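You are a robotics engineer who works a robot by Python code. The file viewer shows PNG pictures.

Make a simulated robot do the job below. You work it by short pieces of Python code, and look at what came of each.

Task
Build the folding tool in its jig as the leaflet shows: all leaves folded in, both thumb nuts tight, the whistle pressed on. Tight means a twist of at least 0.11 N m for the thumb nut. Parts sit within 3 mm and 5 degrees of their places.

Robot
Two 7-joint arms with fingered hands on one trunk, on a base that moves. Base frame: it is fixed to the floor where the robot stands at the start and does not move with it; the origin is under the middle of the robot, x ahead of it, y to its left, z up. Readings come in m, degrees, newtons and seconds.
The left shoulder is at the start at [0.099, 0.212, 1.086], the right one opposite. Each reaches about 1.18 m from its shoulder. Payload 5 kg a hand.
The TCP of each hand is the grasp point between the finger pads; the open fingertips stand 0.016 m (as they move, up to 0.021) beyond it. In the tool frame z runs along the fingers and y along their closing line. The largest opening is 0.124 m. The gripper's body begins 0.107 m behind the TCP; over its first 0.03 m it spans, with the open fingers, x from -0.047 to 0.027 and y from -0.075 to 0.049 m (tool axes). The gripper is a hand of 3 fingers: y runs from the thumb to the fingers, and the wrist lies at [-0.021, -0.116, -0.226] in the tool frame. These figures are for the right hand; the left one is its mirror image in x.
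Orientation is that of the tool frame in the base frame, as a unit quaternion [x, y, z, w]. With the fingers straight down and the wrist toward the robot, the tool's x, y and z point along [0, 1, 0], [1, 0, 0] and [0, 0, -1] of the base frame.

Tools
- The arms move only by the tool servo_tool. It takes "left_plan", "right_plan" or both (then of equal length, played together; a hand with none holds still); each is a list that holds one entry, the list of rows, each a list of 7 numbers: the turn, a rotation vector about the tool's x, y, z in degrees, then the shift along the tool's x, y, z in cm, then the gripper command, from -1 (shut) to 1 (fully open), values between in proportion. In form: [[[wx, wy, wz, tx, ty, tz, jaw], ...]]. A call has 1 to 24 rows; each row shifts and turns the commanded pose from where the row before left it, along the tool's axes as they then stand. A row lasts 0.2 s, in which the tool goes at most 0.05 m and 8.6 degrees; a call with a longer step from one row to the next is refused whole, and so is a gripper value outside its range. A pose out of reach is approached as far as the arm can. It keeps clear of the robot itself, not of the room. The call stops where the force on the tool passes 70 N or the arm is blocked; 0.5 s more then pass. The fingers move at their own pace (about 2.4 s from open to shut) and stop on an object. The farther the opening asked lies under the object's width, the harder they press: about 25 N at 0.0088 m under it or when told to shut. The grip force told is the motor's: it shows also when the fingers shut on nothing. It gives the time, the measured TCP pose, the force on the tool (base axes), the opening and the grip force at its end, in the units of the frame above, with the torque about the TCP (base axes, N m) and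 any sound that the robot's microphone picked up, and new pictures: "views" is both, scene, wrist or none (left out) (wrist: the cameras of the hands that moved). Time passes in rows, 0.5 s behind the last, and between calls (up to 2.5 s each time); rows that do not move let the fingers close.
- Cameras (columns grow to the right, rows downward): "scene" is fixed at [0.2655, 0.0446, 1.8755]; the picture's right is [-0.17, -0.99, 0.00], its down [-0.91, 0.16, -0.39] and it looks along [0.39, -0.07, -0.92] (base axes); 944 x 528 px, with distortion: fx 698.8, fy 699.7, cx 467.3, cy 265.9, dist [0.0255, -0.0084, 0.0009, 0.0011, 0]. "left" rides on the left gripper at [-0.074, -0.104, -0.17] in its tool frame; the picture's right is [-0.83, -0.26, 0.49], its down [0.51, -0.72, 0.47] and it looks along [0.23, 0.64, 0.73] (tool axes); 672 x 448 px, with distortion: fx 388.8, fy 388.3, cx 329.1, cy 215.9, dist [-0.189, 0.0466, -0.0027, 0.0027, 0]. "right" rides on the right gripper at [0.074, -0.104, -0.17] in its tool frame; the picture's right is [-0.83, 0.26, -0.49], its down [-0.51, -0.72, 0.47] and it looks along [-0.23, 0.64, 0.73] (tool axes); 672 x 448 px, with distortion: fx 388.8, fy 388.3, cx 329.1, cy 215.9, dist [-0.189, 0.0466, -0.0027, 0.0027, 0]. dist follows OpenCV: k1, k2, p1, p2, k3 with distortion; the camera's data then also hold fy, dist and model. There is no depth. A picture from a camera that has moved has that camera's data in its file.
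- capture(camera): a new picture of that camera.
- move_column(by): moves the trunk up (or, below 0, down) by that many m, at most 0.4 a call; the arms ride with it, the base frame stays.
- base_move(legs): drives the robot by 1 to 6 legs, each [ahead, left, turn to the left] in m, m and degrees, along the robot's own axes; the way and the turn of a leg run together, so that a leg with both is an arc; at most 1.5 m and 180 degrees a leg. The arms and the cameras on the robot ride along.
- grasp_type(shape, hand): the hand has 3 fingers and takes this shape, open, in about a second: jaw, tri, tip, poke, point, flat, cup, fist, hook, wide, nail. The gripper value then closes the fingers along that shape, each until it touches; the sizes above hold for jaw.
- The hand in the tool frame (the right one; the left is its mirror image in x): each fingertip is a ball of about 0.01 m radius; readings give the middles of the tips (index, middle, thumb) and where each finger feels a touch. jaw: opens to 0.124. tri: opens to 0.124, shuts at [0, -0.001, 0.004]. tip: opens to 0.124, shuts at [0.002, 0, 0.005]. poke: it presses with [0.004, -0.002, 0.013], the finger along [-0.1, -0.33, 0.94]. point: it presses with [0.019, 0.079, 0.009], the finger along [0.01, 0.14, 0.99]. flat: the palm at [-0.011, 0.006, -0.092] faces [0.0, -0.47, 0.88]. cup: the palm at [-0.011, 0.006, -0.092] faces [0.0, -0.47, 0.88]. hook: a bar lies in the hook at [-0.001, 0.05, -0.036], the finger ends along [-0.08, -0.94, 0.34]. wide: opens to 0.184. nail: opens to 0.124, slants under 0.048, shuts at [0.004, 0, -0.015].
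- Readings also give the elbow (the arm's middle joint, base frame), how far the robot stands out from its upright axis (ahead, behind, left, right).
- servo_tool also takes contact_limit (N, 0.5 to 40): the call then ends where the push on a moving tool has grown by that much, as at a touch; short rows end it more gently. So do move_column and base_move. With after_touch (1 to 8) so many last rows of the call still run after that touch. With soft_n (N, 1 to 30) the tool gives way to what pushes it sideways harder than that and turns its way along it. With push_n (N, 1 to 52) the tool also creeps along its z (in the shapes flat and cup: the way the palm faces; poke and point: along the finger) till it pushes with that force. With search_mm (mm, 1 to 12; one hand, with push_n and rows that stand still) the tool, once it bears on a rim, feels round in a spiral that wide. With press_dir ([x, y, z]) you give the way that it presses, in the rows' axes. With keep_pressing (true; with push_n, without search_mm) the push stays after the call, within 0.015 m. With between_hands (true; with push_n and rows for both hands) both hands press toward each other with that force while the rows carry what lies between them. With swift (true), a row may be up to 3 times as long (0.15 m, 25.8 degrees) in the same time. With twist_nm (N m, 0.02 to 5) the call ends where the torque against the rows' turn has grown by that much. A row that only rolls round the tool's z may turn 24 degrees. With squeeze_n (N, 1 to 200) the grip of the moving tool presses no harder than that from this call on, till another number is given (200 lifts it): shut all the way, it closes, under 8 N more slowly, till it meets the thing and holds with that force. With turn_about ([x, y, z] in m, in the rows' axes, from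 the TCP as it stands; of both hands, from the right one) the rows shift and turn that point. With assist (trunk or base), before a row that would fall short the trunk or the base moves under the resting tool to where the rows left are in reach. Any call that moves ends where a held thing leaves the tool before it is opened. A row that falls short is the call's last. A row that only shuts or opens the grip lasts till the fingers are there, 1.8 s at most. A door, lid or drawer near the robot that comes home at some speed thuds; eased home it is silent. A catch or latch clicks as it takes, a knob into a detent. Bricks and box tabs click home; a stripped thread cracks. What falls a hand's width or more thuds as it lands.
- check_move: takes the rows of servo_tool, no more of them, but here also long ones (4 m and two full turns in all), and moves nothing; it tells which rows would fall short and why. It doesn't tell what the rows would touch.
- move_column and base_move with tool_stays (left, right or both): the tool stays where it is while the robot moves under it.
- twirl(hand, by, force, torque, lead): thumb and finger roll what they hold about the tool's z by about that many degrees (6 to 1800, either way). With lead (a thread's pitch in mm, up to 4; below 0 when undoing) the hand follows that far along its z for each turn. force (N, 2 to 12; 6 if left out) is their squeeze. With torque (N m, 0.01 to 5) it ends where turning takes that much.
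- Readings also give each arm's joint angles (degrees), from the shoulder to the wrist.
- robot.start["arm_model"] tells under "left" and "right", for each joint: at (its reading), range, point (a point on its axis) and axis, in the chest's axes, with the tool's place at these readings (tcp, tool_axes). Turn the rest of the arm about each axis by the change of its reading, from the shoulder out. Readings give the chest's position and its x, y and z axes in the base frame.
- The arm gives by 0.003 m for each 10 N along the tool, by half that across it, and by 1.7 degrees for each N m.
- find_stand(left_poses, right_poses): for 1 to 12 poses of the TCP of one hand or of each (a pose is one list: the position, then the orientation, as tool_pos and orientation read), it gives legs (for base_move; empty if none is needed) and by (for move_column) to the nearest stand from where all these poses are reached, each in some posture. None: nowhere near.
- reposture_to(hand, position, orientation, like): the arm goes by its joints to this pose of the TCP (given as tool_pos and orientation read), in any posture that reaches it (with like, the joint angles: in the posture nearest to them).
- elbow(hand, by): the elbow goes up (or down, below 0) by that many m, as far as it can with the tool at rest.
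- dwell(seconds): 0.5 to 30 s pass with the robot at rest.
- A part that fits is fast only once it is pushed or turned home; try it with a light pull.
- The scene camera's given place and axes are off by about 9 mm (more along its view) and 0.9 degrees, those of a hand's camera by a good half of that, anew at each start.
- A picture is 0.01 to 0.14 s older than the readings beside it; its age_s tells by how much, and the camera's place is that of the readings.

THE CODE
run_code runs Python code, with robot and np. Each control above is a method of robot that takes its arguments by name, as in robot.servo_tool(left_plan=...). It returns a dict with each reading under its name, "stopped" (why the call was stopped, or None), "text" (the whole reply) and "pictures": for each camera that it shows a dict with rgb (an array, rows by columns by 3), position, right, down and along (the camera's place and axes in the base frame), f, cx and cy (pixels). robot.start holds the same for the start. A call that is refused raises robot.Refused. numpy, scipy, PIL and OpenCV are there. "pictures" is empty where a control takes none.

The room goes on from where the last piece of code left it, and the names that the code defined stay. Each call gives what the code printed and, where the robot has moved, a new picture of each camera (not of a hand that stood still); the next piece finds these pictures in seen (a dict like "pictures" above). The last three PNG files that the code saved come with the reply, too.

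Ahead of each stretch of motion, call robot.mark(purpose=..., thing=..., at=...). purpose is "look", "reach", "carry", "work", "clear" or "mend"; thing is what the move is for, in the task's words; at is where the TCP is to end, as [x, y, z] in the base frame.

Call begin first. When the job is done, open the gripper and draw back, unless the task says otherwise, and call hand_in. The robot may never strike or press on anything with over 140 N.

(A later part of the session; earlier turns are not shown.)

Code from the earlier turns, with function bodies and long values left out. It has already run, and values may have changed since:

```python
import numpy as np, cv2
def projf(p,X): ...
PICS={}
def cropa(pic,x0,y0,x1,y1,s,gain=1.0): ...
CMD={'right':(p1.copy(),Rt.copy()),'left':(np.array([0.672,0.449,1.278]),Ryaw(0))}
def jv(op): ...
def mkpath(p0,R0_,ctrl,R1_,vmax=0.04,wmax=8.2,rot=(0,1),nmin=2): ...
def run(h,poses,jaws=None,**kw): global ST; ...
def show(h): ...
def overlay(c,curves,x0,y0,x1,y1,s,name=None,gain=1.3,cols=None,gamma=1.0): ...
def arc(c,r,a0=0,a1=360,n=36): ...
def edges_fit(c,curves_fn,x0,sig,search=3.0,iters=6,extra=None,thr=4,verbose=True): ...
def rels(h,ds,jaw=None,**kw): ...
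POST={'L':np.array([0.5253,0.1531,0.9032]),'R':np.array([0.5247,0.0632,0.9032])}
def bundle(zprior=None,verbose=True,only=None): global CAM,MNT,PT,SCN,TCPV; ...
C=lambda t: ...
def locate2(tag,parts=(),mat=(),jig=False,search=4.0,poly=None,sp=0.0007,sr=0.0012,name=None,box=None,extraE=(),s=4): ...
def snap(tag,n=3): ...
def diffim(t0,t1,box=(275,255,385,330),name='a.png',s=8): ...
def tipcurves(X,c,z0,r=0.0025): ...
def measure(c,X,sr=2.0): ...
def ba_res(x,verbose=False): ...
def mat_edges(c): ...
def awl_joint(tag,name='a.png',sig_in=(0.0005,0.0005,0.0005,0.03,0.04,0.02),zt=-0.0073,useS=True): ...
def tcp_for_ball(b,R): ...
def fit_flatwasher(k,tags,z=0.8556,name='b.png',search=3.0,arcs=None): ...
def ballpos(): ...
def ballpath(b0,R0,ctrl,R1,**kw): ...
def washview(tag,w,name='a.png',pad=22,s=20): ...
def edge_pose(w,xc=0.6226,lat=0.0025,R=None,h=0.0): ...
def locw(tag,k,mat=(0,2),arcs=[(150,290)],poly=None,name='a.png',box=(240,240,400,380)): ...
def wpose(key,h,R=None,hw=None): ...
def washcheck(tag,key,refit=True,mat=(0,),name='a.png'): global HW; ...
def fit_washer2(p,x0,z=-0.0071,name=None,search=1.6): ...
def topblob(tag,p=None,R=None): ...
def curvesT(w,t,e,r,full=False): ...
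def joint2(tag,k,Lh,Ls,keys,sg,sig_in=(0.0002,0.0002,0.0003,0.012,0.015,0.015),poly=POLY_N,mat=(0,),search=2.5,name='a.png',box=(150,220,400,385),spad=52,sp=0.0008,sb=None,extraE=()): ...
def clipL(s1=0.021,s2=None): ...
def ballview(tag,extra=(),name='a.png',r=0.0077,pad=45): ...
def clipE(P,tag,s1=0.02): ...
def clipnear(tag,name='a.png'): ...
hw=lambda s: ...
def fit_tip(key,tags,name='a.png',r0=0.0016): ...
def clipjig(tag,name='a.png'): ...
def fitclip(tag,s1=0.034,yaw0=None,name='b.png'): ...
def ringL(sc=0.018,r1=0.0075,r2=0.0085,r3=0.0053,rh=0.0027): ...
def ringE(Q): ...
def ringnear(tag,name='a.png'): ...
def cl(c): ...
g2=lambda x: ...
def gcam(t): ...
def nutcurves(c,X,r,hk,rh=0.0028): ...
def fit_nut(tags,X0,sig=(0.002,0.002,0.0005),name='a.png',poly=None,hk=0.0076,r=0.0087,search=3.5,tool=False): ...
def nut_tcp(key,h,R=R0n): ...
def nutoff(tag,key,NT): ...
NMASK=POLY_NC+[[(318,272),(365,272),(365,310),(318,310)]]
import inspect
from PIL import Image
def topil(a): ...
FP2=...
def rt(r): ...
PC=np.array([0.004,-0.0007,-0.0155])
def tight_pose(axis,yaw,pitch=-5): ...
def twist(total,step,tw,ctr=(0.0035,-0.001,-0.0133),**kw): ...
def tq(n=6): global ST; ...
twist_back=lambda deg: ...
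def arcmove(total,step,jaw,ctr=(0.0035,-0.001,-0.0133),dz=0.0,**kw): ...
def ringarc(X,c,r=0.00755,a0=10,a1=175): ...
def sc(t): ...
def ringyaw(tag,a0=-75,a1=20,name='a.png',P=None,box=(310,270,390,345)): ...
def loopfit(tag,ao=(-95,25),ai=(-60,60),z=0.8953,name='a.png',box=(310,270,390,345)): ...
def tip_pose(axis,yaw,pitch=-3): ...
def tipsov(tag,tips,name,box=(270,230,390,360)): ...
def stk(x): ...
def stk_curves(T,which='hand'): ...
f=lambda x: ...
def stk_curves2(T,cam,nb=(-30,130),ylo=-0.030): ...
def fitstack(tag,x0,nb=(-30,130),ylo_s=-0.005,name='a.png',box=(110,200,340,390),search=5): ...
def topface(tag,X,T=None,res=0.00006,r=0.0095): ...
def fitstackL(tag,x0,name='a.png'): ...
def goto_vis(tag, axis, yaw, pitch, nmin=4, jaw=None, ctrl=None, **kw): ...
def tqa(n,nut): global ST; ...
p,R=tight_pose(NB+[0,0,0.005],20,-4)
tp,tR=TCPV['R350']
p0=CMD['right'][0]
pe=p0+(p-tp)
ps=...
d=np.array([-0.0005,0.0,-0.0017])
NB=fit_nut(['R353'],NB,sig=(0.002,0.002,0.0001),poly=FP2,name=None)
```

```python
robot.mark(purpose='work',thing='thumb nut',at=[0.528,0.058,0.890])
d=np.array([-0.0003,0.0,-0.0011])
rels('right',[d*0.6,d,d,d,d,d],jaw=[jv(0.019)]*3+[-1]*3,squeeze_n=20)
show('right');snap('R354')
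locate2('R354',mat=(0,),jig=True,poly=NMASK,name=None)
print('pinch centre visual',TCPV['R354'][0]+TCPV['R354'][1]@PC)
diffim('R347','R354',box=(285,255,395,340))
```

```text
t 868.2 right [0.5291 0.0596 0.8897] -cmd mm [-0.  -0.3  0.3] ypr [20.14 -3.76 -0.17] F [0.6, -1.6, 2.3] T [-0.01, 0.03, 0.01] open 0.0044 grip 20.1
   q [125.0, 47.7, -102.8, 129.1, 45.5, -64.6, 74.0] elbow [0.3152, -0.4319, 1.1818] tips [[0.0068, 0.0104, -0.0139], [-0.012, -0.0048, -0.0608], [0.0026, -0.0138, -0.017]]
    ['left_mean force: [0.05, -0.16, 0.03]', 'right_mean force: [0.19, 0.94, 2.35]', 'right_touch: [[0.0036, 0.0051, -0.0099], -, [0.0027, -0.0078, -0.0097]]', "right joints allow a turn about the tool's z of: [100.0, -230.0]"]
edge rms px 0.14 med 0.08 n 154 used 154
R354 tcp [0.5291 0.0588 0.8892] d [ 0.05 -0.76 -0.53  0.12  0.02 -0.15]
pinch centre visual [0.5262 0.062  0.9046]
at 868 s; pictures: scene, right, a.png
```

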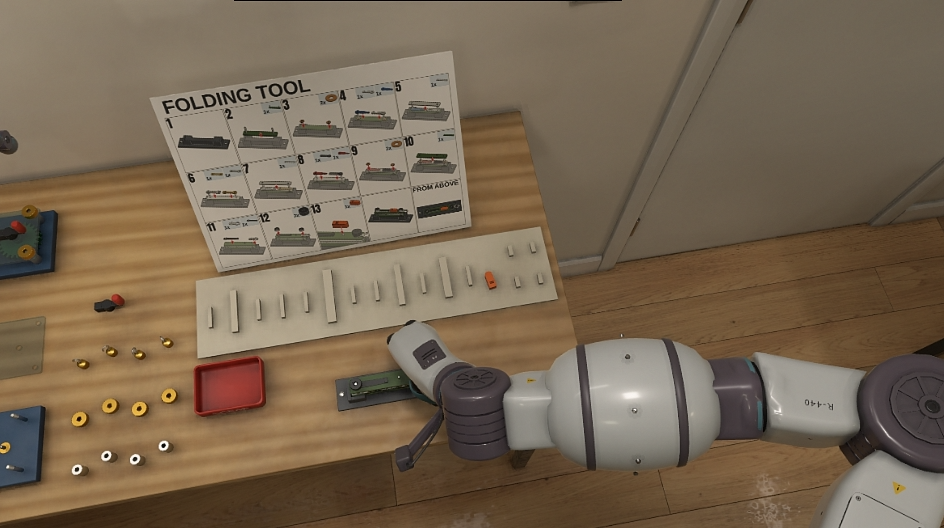

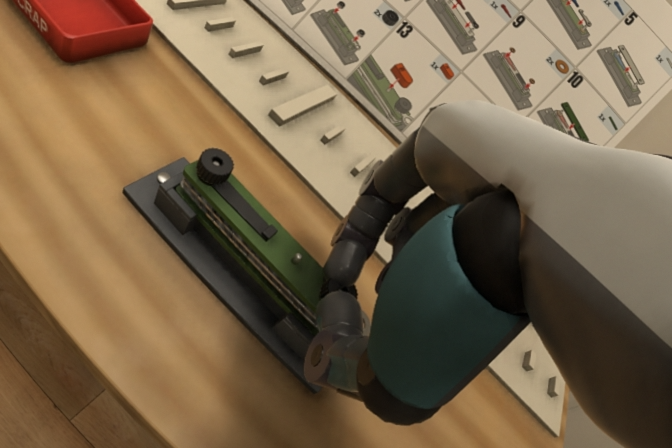

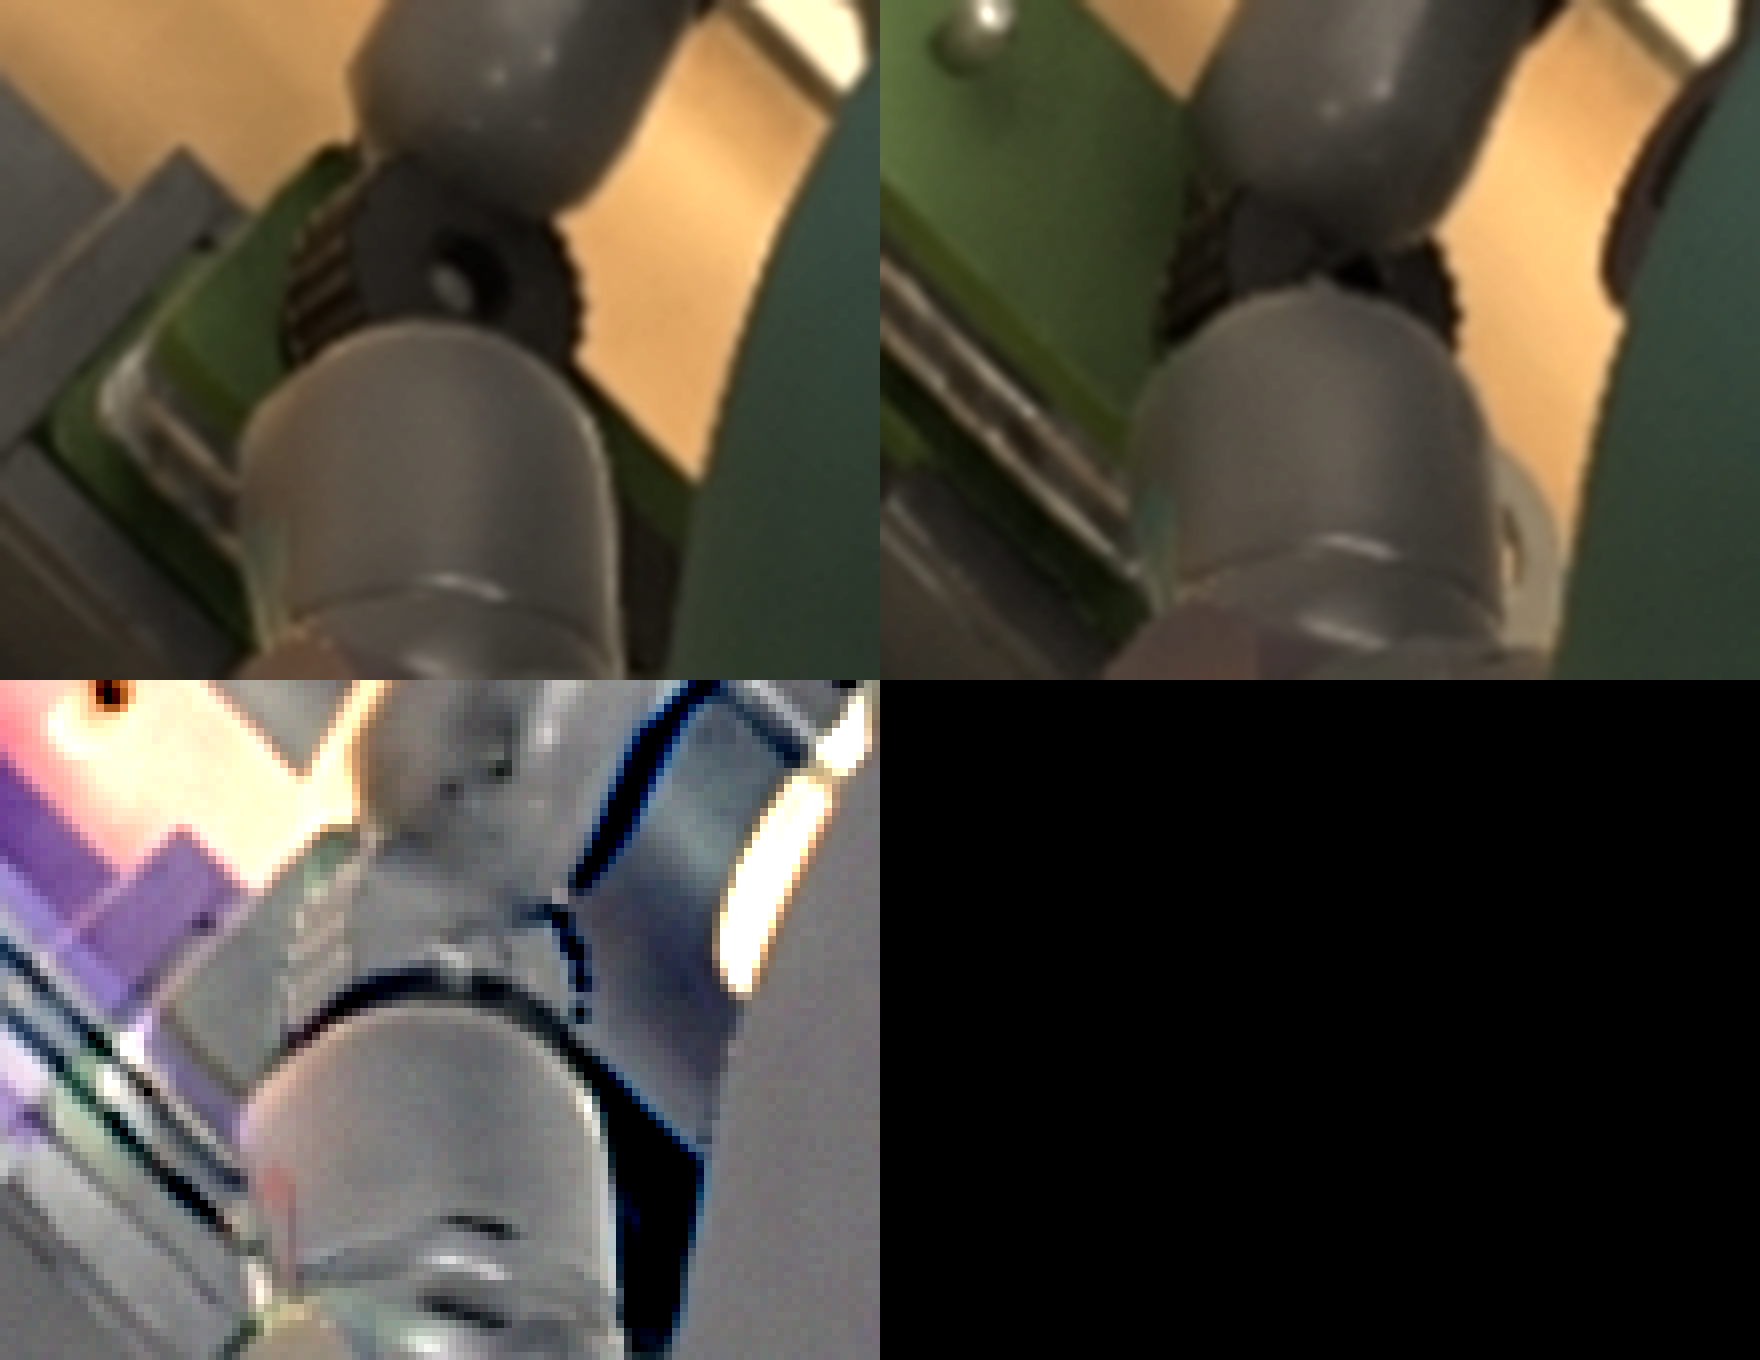

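```python
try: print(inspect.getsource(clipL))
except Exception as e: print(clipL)
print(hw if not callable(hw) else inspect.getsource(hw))
a=np.array(topil(cropa(PICS['R353'],300,250,385,360,10,gain=2.0)));b=np.array(topil(cropa(PICS['R354'],300,250,385,360,10,gain=2.0)))
Image.fromarray(np.hstack([a,b])).save('a.png')
# best side views of the nuts
topil(cropa(PICS['R353'],185,140,255,205,16,gain=2.6)).save('b.png')
```

```text
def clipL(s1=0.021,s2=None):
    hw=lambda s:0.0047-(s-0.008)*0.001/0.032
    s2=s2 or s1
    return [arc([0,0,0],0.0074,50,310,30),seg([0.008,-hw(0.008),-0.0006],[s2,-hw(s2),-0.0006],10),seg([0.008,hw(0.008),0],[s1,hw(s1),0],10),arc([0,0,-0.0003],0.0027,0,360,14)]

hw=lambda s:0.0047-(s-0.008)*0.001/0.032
at 868 s; pictures: a.png, b.png
```

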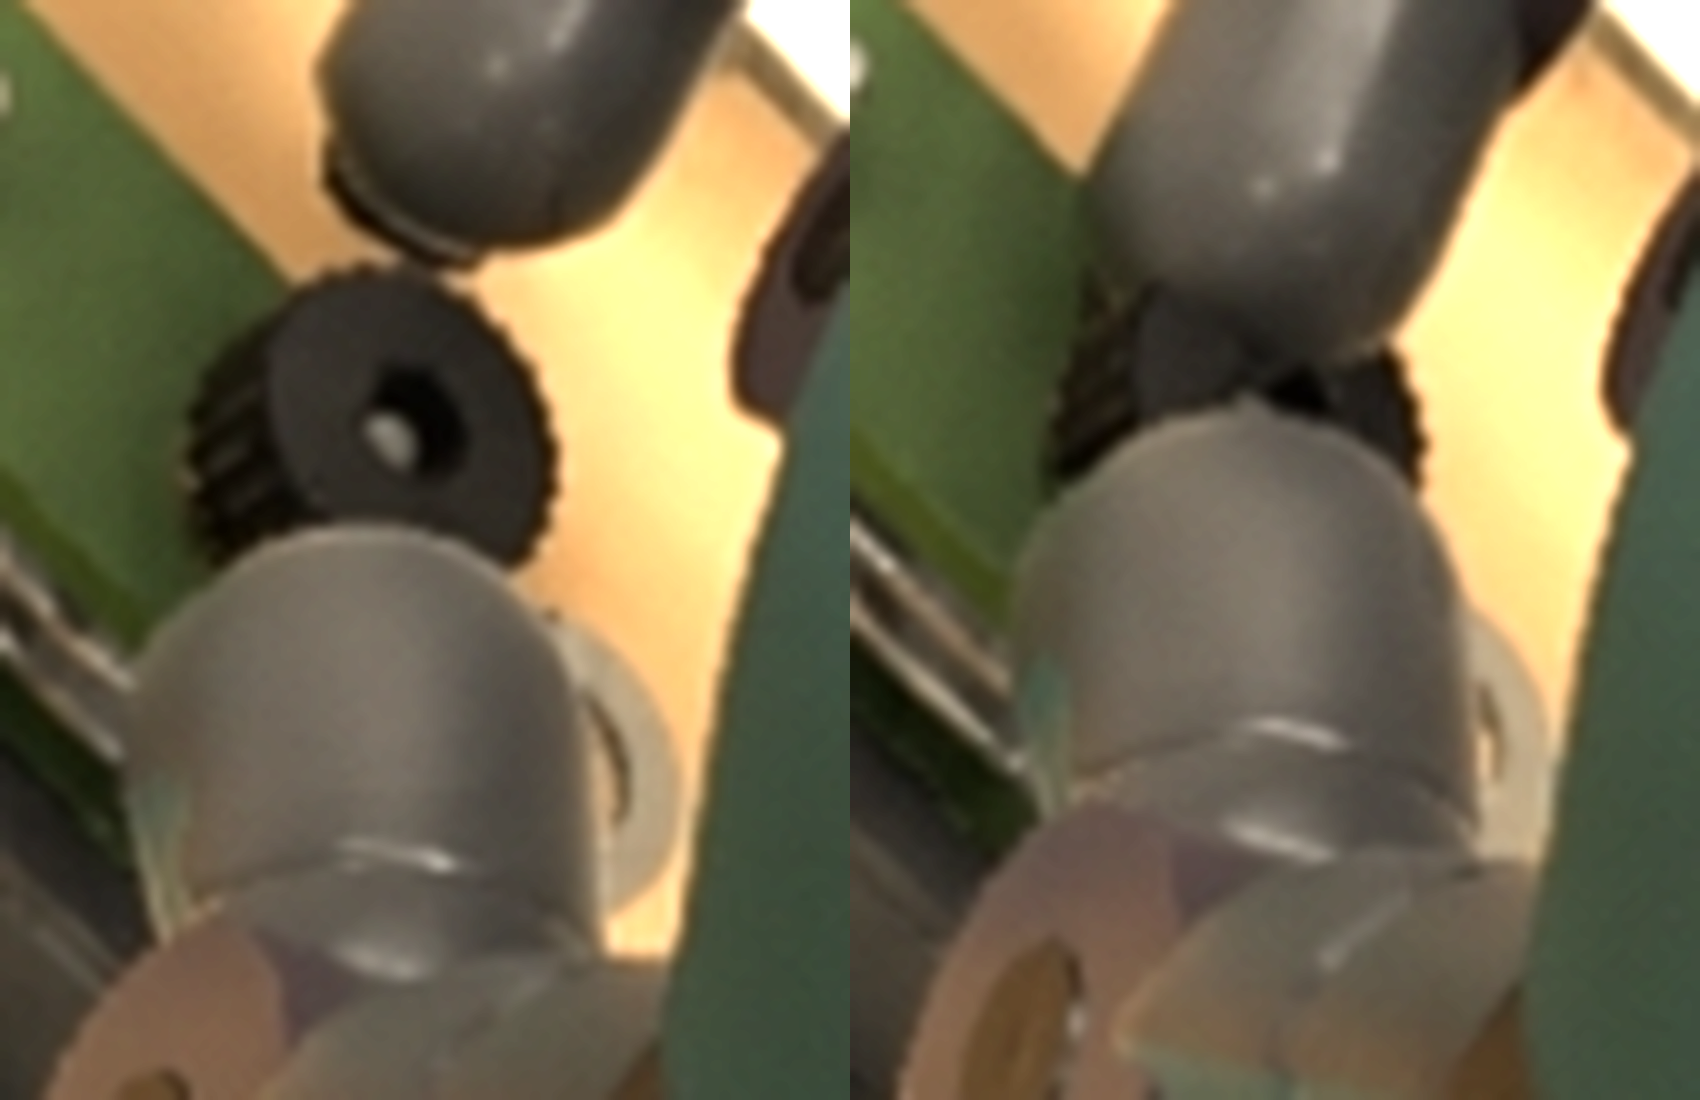

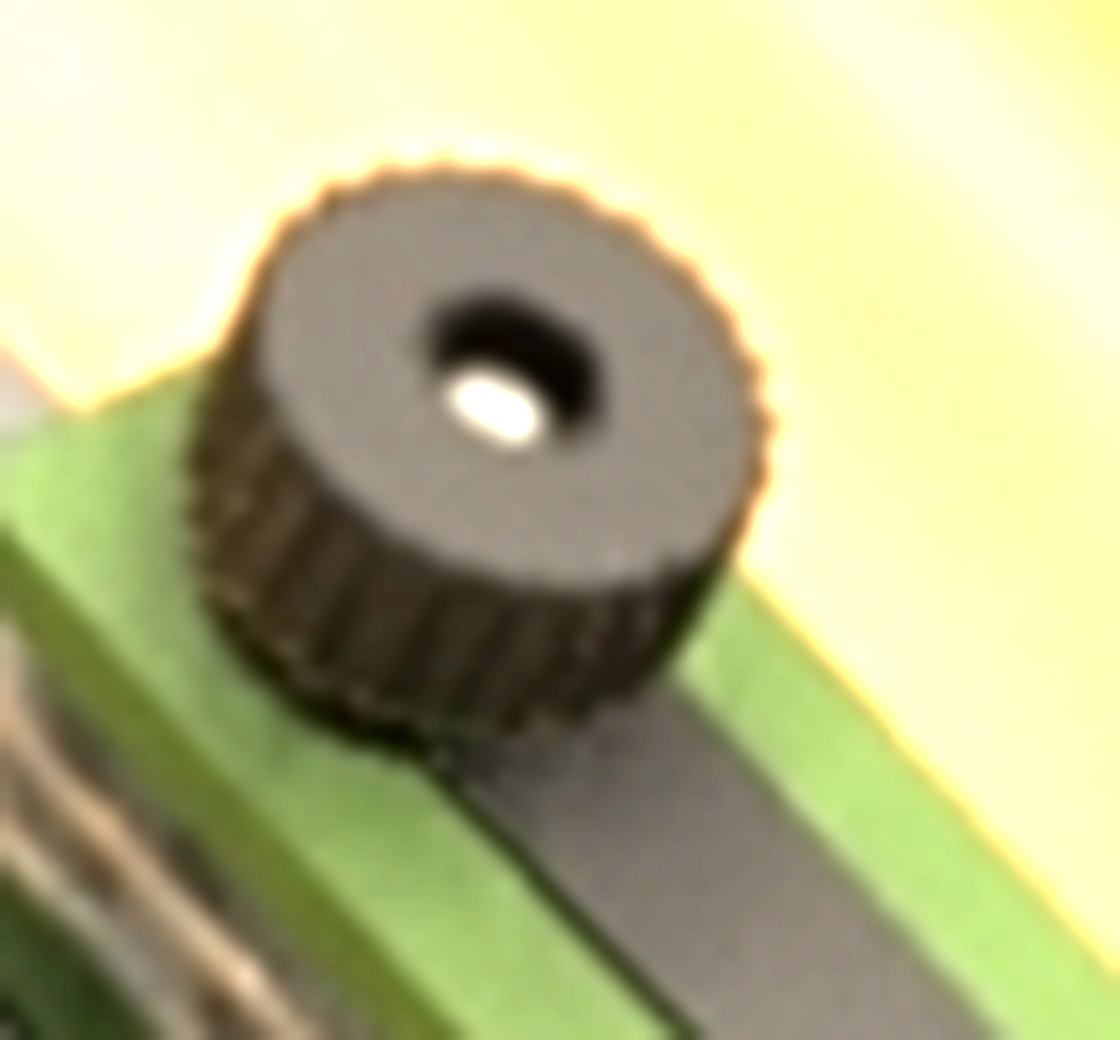

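```python
robot.mark(purpose='mend',thing='thumb nut',at=[0.529,0.060,0.8905])
rels('right',[[0,0,0],[0,0,0],[0,0.0003,0.0005],[0,0.0005,0.0009]],jaw=jv(0.019))
show('right');snap('R355')
locate2('R355',mat=(0,),jig=True,poly=NMASK,name=None)
NB=fit_nut(['R355'],NB,sig=(0.002,0.002,0.0001),poly=FP2,name=None);print('nut',NB)
print('pinch centre visual',TCPV['R355'][0]+TCPV['R355'][1]@PC)
diffim('R346','R355',box=(285,255,395,340))
```

```text
t 870.1 right [0.5287 0.0597 0.8895] -cmd mm [-0.4 -0.7 -0.8] ypr [20.14 -3.79 -0.01] F [-0.7, 0.5, -0.1] T [-0.05, -0.03, 0.02] open 0.0199 grip 0.0
   q [124.9, 47.8, -102.7, 129.2, 45.4, -64.6, 74.1] elbow [0.3145, -0.4313, 1.1807] tips [[0.0051, 0.0198, -0.0142], [-0.0131, -0.0039, -0.0567], [0.003, -0.0211, -0.0162]]
    ["right joints allow a turn about the tool's z of: [100.0, -230.0]"]
edge rms px 0.14 med 0.09 n 154 used 149
R355 tcp [0.5288 0.0591 0.889 ] d [ 0.13 -0.6  -0.54  0.07  0.01 -0.09]
edge rms px 0.20 med 0.16 n 47 used 43
nut [0.5269 0.0623 0.9048]
pinch centre visual [0.5258 0.0622 0.9044]
at 871 s; pictures: scene, right, a.png
```

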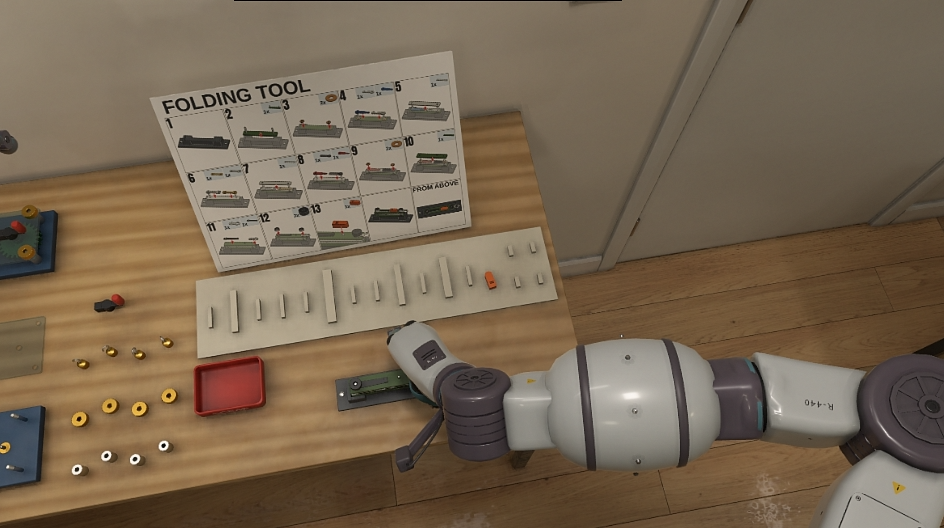

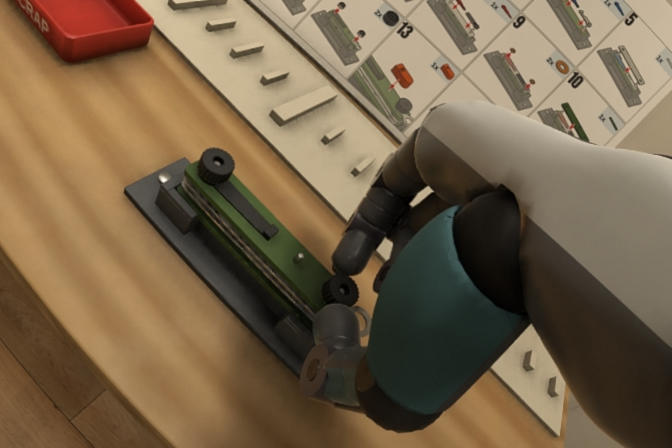

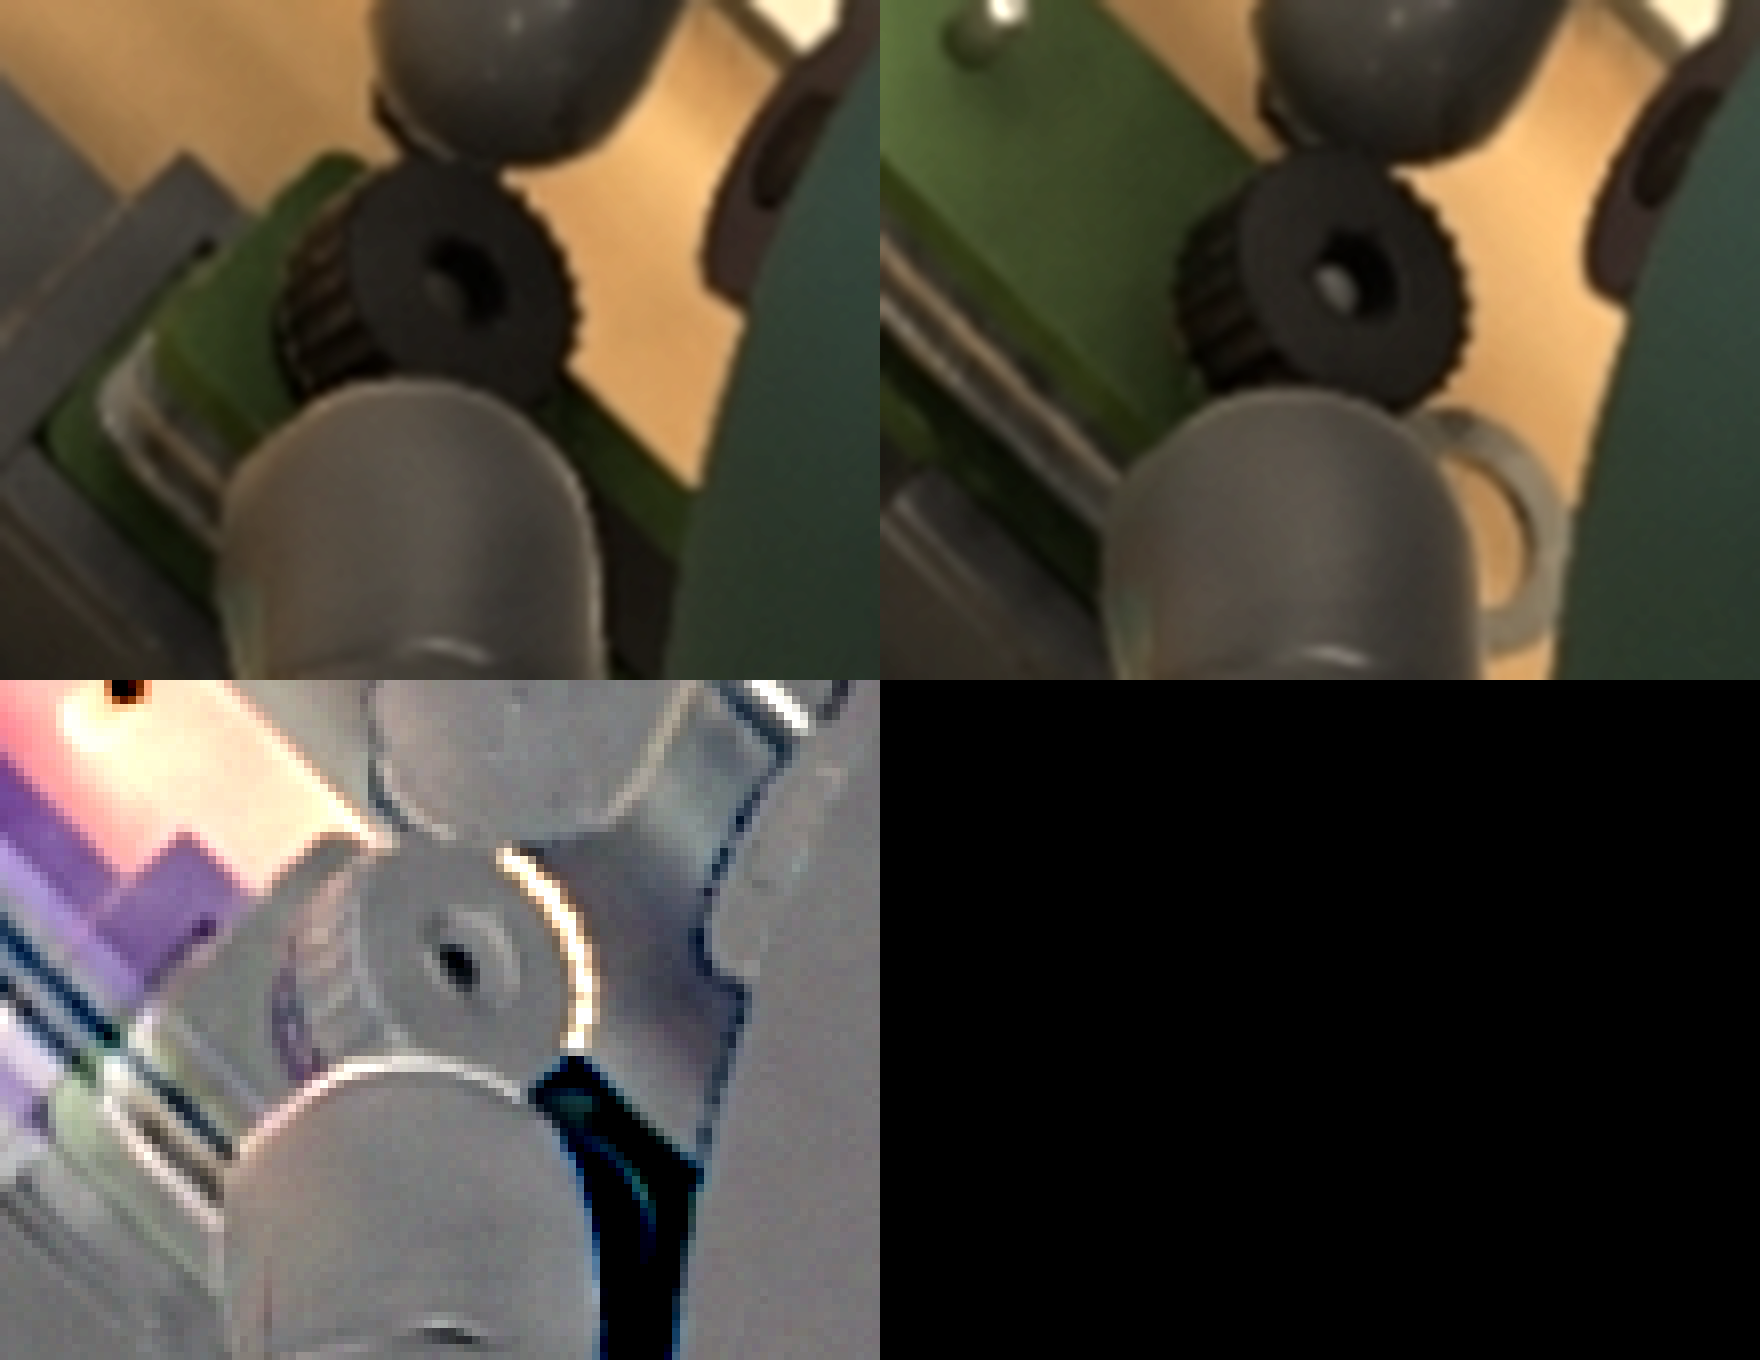

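```python
POST['R']=np.array([0.5265,0.0625,0.9026])
def loopfit2(tag,X0,ao,ai,z=0.8957,name='a.png',box=(310,270,390,345),search=4):
    c=C(tag);X0=np.r_[X0,z]
    f=lambda x:[[arc(X0+x,0.00855,*ao,24)]+([arc(X0+x-[0,0,0.0006],0.0051,*ai,16)] if ai else [])]
    x=edges_fit([c],f,np.zeros(3),(0.003,0.003,0.00002),search=search)
    if name: Image.fromarray(overlay(c,f(x)[0],*box,12,gain=1.8)).save(name)
    X=X0+x;d=X[:2]-POST['R'][:2];print(tag,X,'dist',np.linalg.norm(d).round(4),'yaw',np.degrees(np.arctan2(d[1],d[0])).round(1));return X
loopfit2('R353',[0.5250,0.0445],(-75,10),None,name='a.png')
loopfit2('R355',[0.5270,0.0445],(-40,40),(-80,40),name='b.png')
# depth of post tip under each nut's top: joint fit in several pictures
def nutdepth(tags,X0,poly=None):
    out=[]
    for t in tags:
        X=fit_nut([t],X0,sig=(0.002,0.002,0.00005),poly=poly,name=None);c=C(t)
        u,v=projf(c,X-[0,0,0.002])[0];im=c['rgb'].astype(float).mean(2);ui,vi=int(round(u)),int(round(v));w=im[vi-4:vi+5,ui-4:ui+5];w=np.clip(w-(0.55*w.max()+0.45*np.median(w)),0,None)
        vv,uu=np.mgrid[vi-4:vi+5,ui-4:ui+5];m=np.array([(w*uu).sum(),(w*vv).sum()])/w.sum()
        ds=np.linspace(0,0.005,101);e=np.linalg.norm(projf(c,X-np.outer(ds,[0,0,1]))-m,axis=1);out.append((t,round(ds[e.argmin()]*1000,2),round(e.min(),2)))
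    return out
import io,contextlib
with contextlib.redirect_stdout(io.StringIO()):
    A=nutdepth(['R312','R313','R314','R315','R321','R350'],[0.5268,0.1528,0.9048],FP2);B=nutdepth(['R332','R333','R351','R353','R355'],[0.5262,0.0627,0.9048],FP2)
print(A);print(B)
```

```text
edge rms px 0.30 med 0.23 n 24 used 22
R353 [0.5242 0.0437 0.8957] dist 0.019 yaw -96.9
edge rms px 0.30 med 0.30 n 40 used 39
R355 [0.5261 0.0448 0.8957] dist 0.0177 yaw -91.4
[('R312', np.float64(4.9), np.float64(0.24)), ('R313', np.float64(2.15), np.float64(0.66)), ('R314', np.float64(2.05), np.float64(0.9)), ('R315', np.float64(2.35), np.float64(0.83)), ('R321', np.float64(2.2), np.float64(0.47)), ('R350', np.float64(1.8), np.float64(0.61))]
[('R332', np.float64(2.2), np.float64(0.26)), ('R333', np.float64(2.25), np.float64(0.24)), ('R351', np.float64(2.35), np.float64(1.02)), ('R353', np.float64(2.1), np.float64(0.42)), ('R355', np.float64(2.1), np.float64(0.66))]
at 871 s; pictures: a.png, b.png
```

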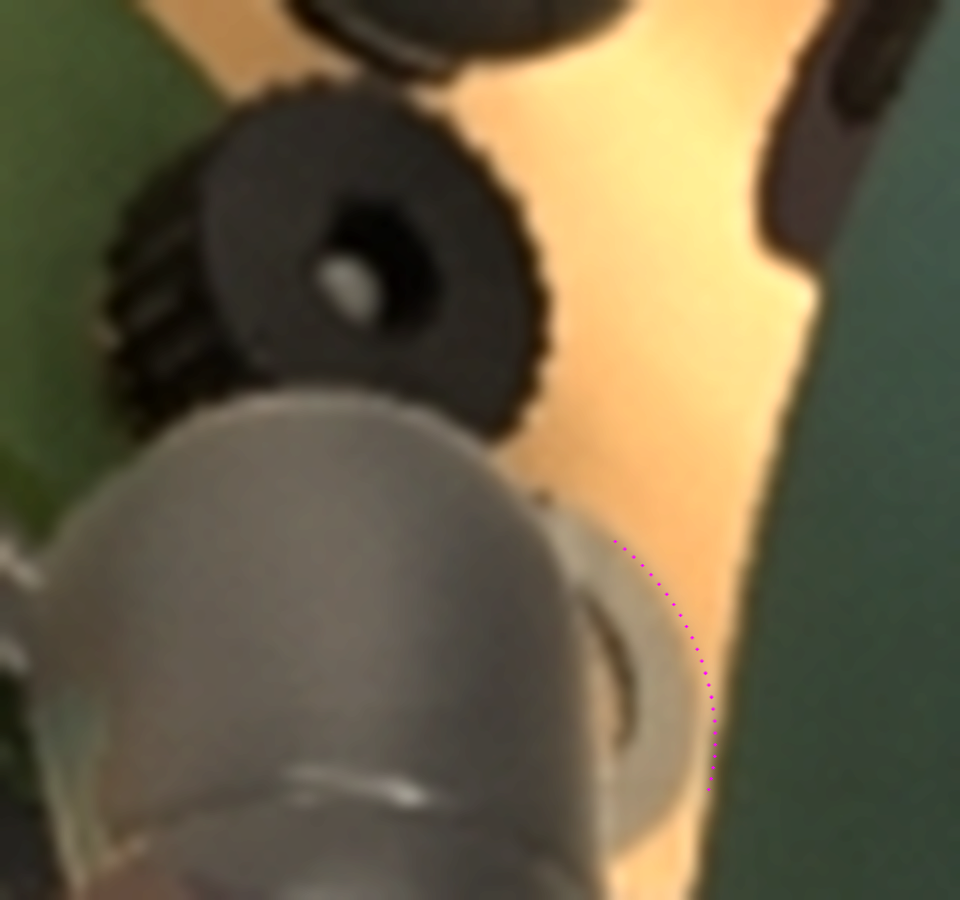

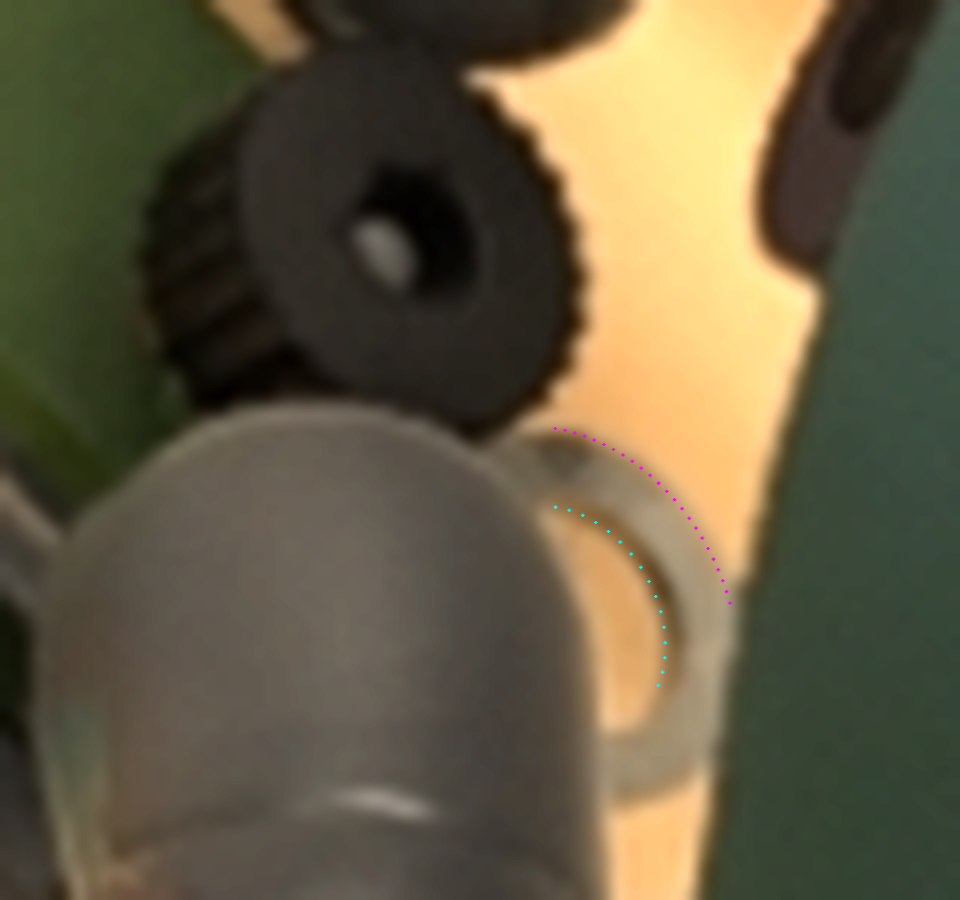

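```python
d=np.array([0.0007,0.0,0.0012])
rels('right',[d*0.6,d,d],jaw=jv(0.019))
show('right');snap('R356')
locate2('R356',mat=(0,),jig=True,poly=NMASK,name=None)
NB=fit_nut(['R356'],NB,sig=(0.002,0.002,0.0001),poly=FP2,name=None);print('nut',NB)
print('pinch centre visual',TCPV['R356'][0]+TCPV['R356'][1]@PC)
loopfit2('R356',[0.5261,0.0448],(-40,40),(-80,40),name='b.png')
```

```text
t 871.2 right [0.5285 0.0588 0.8897] -cmd mm [-1.3 -1.6 -1.8] ypr [20.14 -3.79 -0.01] F [-0.8, -0.4, 0.6] T [0.0, -0.02, 0.02] open 0.0195 grip 0.1
   q [125.0, 47.8, -102.6, 129.3, 45.6, -64.6, 74.0] elbow [0.3145, -0.4313, 1.1807] tips [[0.0051, 0.0198, -0.0142], [-0.0131, -0.0039, -0.0567], [0.003, -0.0211, -0.0162]]
    ["right joints allow a turn about the tool's z of: [100.0, -230.0]"]
edge rms px 0.14 med 0.08 n 156 used 153
R356 tcp [0.5288 0.0592 0.8902] d [ 0.28  0.37  0.53  0.09 -0.   -0.08]
edge rms px 0.21 med 0.17 n 49 used 45
nut [0.5269 0.0624 0.9048]
pinch centre visual [0.5258 0.0623 0.9057]
edge rms px 0.25 med 0.25 n 40 used 37
R356 [0.5261 0.0449 0.8957] dist 0.0176 yaw -91.4
at 871 s; pictures: scene, b.png
```

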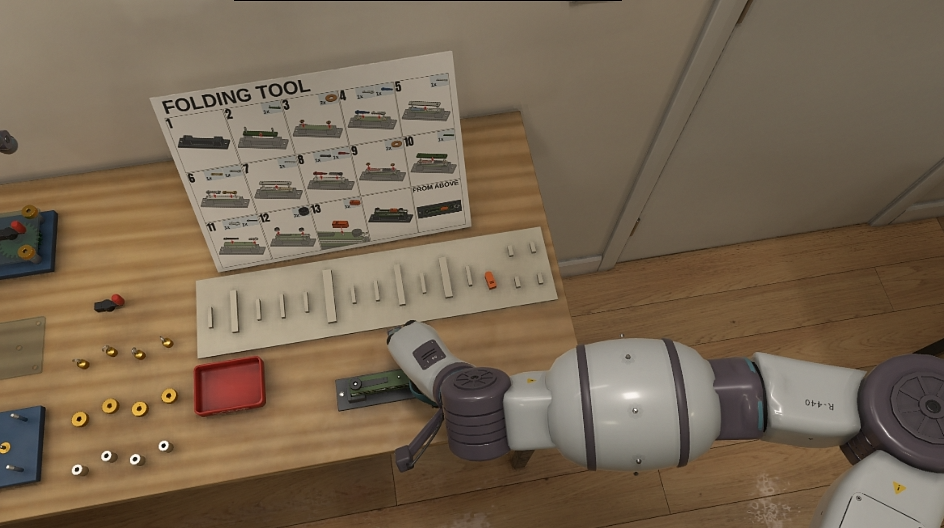

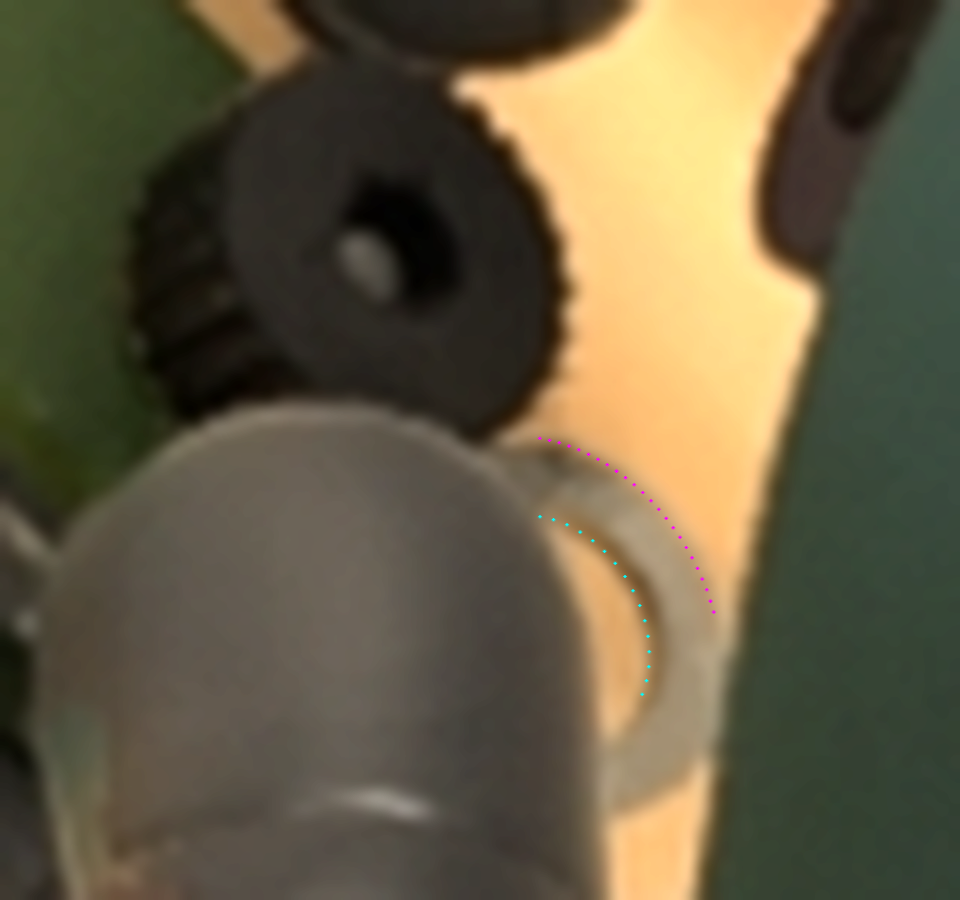

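```python
robot.mark(purpose='work',thing='thumb nut',at=[0.528,0.058,0.890])
rels('right',[[0.0004,0,0]]*3,jaw=-1,squeeze_n=7)
show('right')
rels('right',[[0,0,0]]*2,jaw=-1,squeeze_n=13)
show('right');snap('R357')
locate2('R357',mat=(0,),jig=True,poly=NMASK,name=None)
print('pinch centre visual',TCPV['R357'][0]+TCPV['R357'][1]@PC)
diffim('R356','R357',box=(285,255,395,340))
```

```text
t 872.8 right [0.5309 0.0592 0.8913] -cmd mm [ 0.7 -1.2 -0.2] ypr [20.14 -3.79 -0.01] F [-0.1, -0.8, -0.3] T [-0.01, -0.02, 0.01] open 0.0105 grip 6.5
   q [125.1, 47.8, -102.6, 129.1, 45.7, -64.6, 73.9] elbow [0.3155, -0.4333, 1.1827] tips [[0.0048, 0.0141, -0.0143], [-0.0118, -0.0051, -0.0681], [0.0027, -0.0168, -0.0173]]
    ['left_mean force: [-0.15, 0.24, -0.29]', 'right_mean force: [-0.1, -0.05, -0.13]', 'right_touch: [[0.0044, 0.0066, -0.0136], -, [0.0044, -0.0101, -0.0139]]', "right joints allow a turn about the tool's z of: [100.0, -230.0]"]
t 873.7 right [0.5308 0.0592 0.8915] -cmd mm [ 0.6 -1.2  0. ] ypr [19.89 -3.92 -0.19] F [-1.1, 0.7, -0.5] T [0.01, 0.0, 0.01] open 0.0098 grip 13.1
   q [125.1, 47.8, -102.6, 129.2, 45.7, -64.6, 73.8] elbow [0.3155, -0.4333, 1.1827] tips [[0.0048, 0.0141, -0.0143], [-0.0124, -0.003, -0.0713], [0.0032, -0.0168, -0.0169]]
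    ['left_mean force: [0.04, -0.13, 0.22]', 'right_mean force: [-0.09, -0.37, 0.0]', 'right_touch: [[0.004, 0.0076, -0.0114], -, [0.0043, -0.0087, -0.0127]]', "right joints allow a turn about the tool's z of: [100.0, -230.0]"]
edge rms px 0.13 med 0.08 n 160 used 158
R357 tcp [0.5297 0.0594 0.891 ] d [-1.14  0.17 -0.46  0.04  0.03  0.04]
pinch centre visual [0.5266 0.0626 0.9064]
at 874 s; pictures: scene, right, a.png
```

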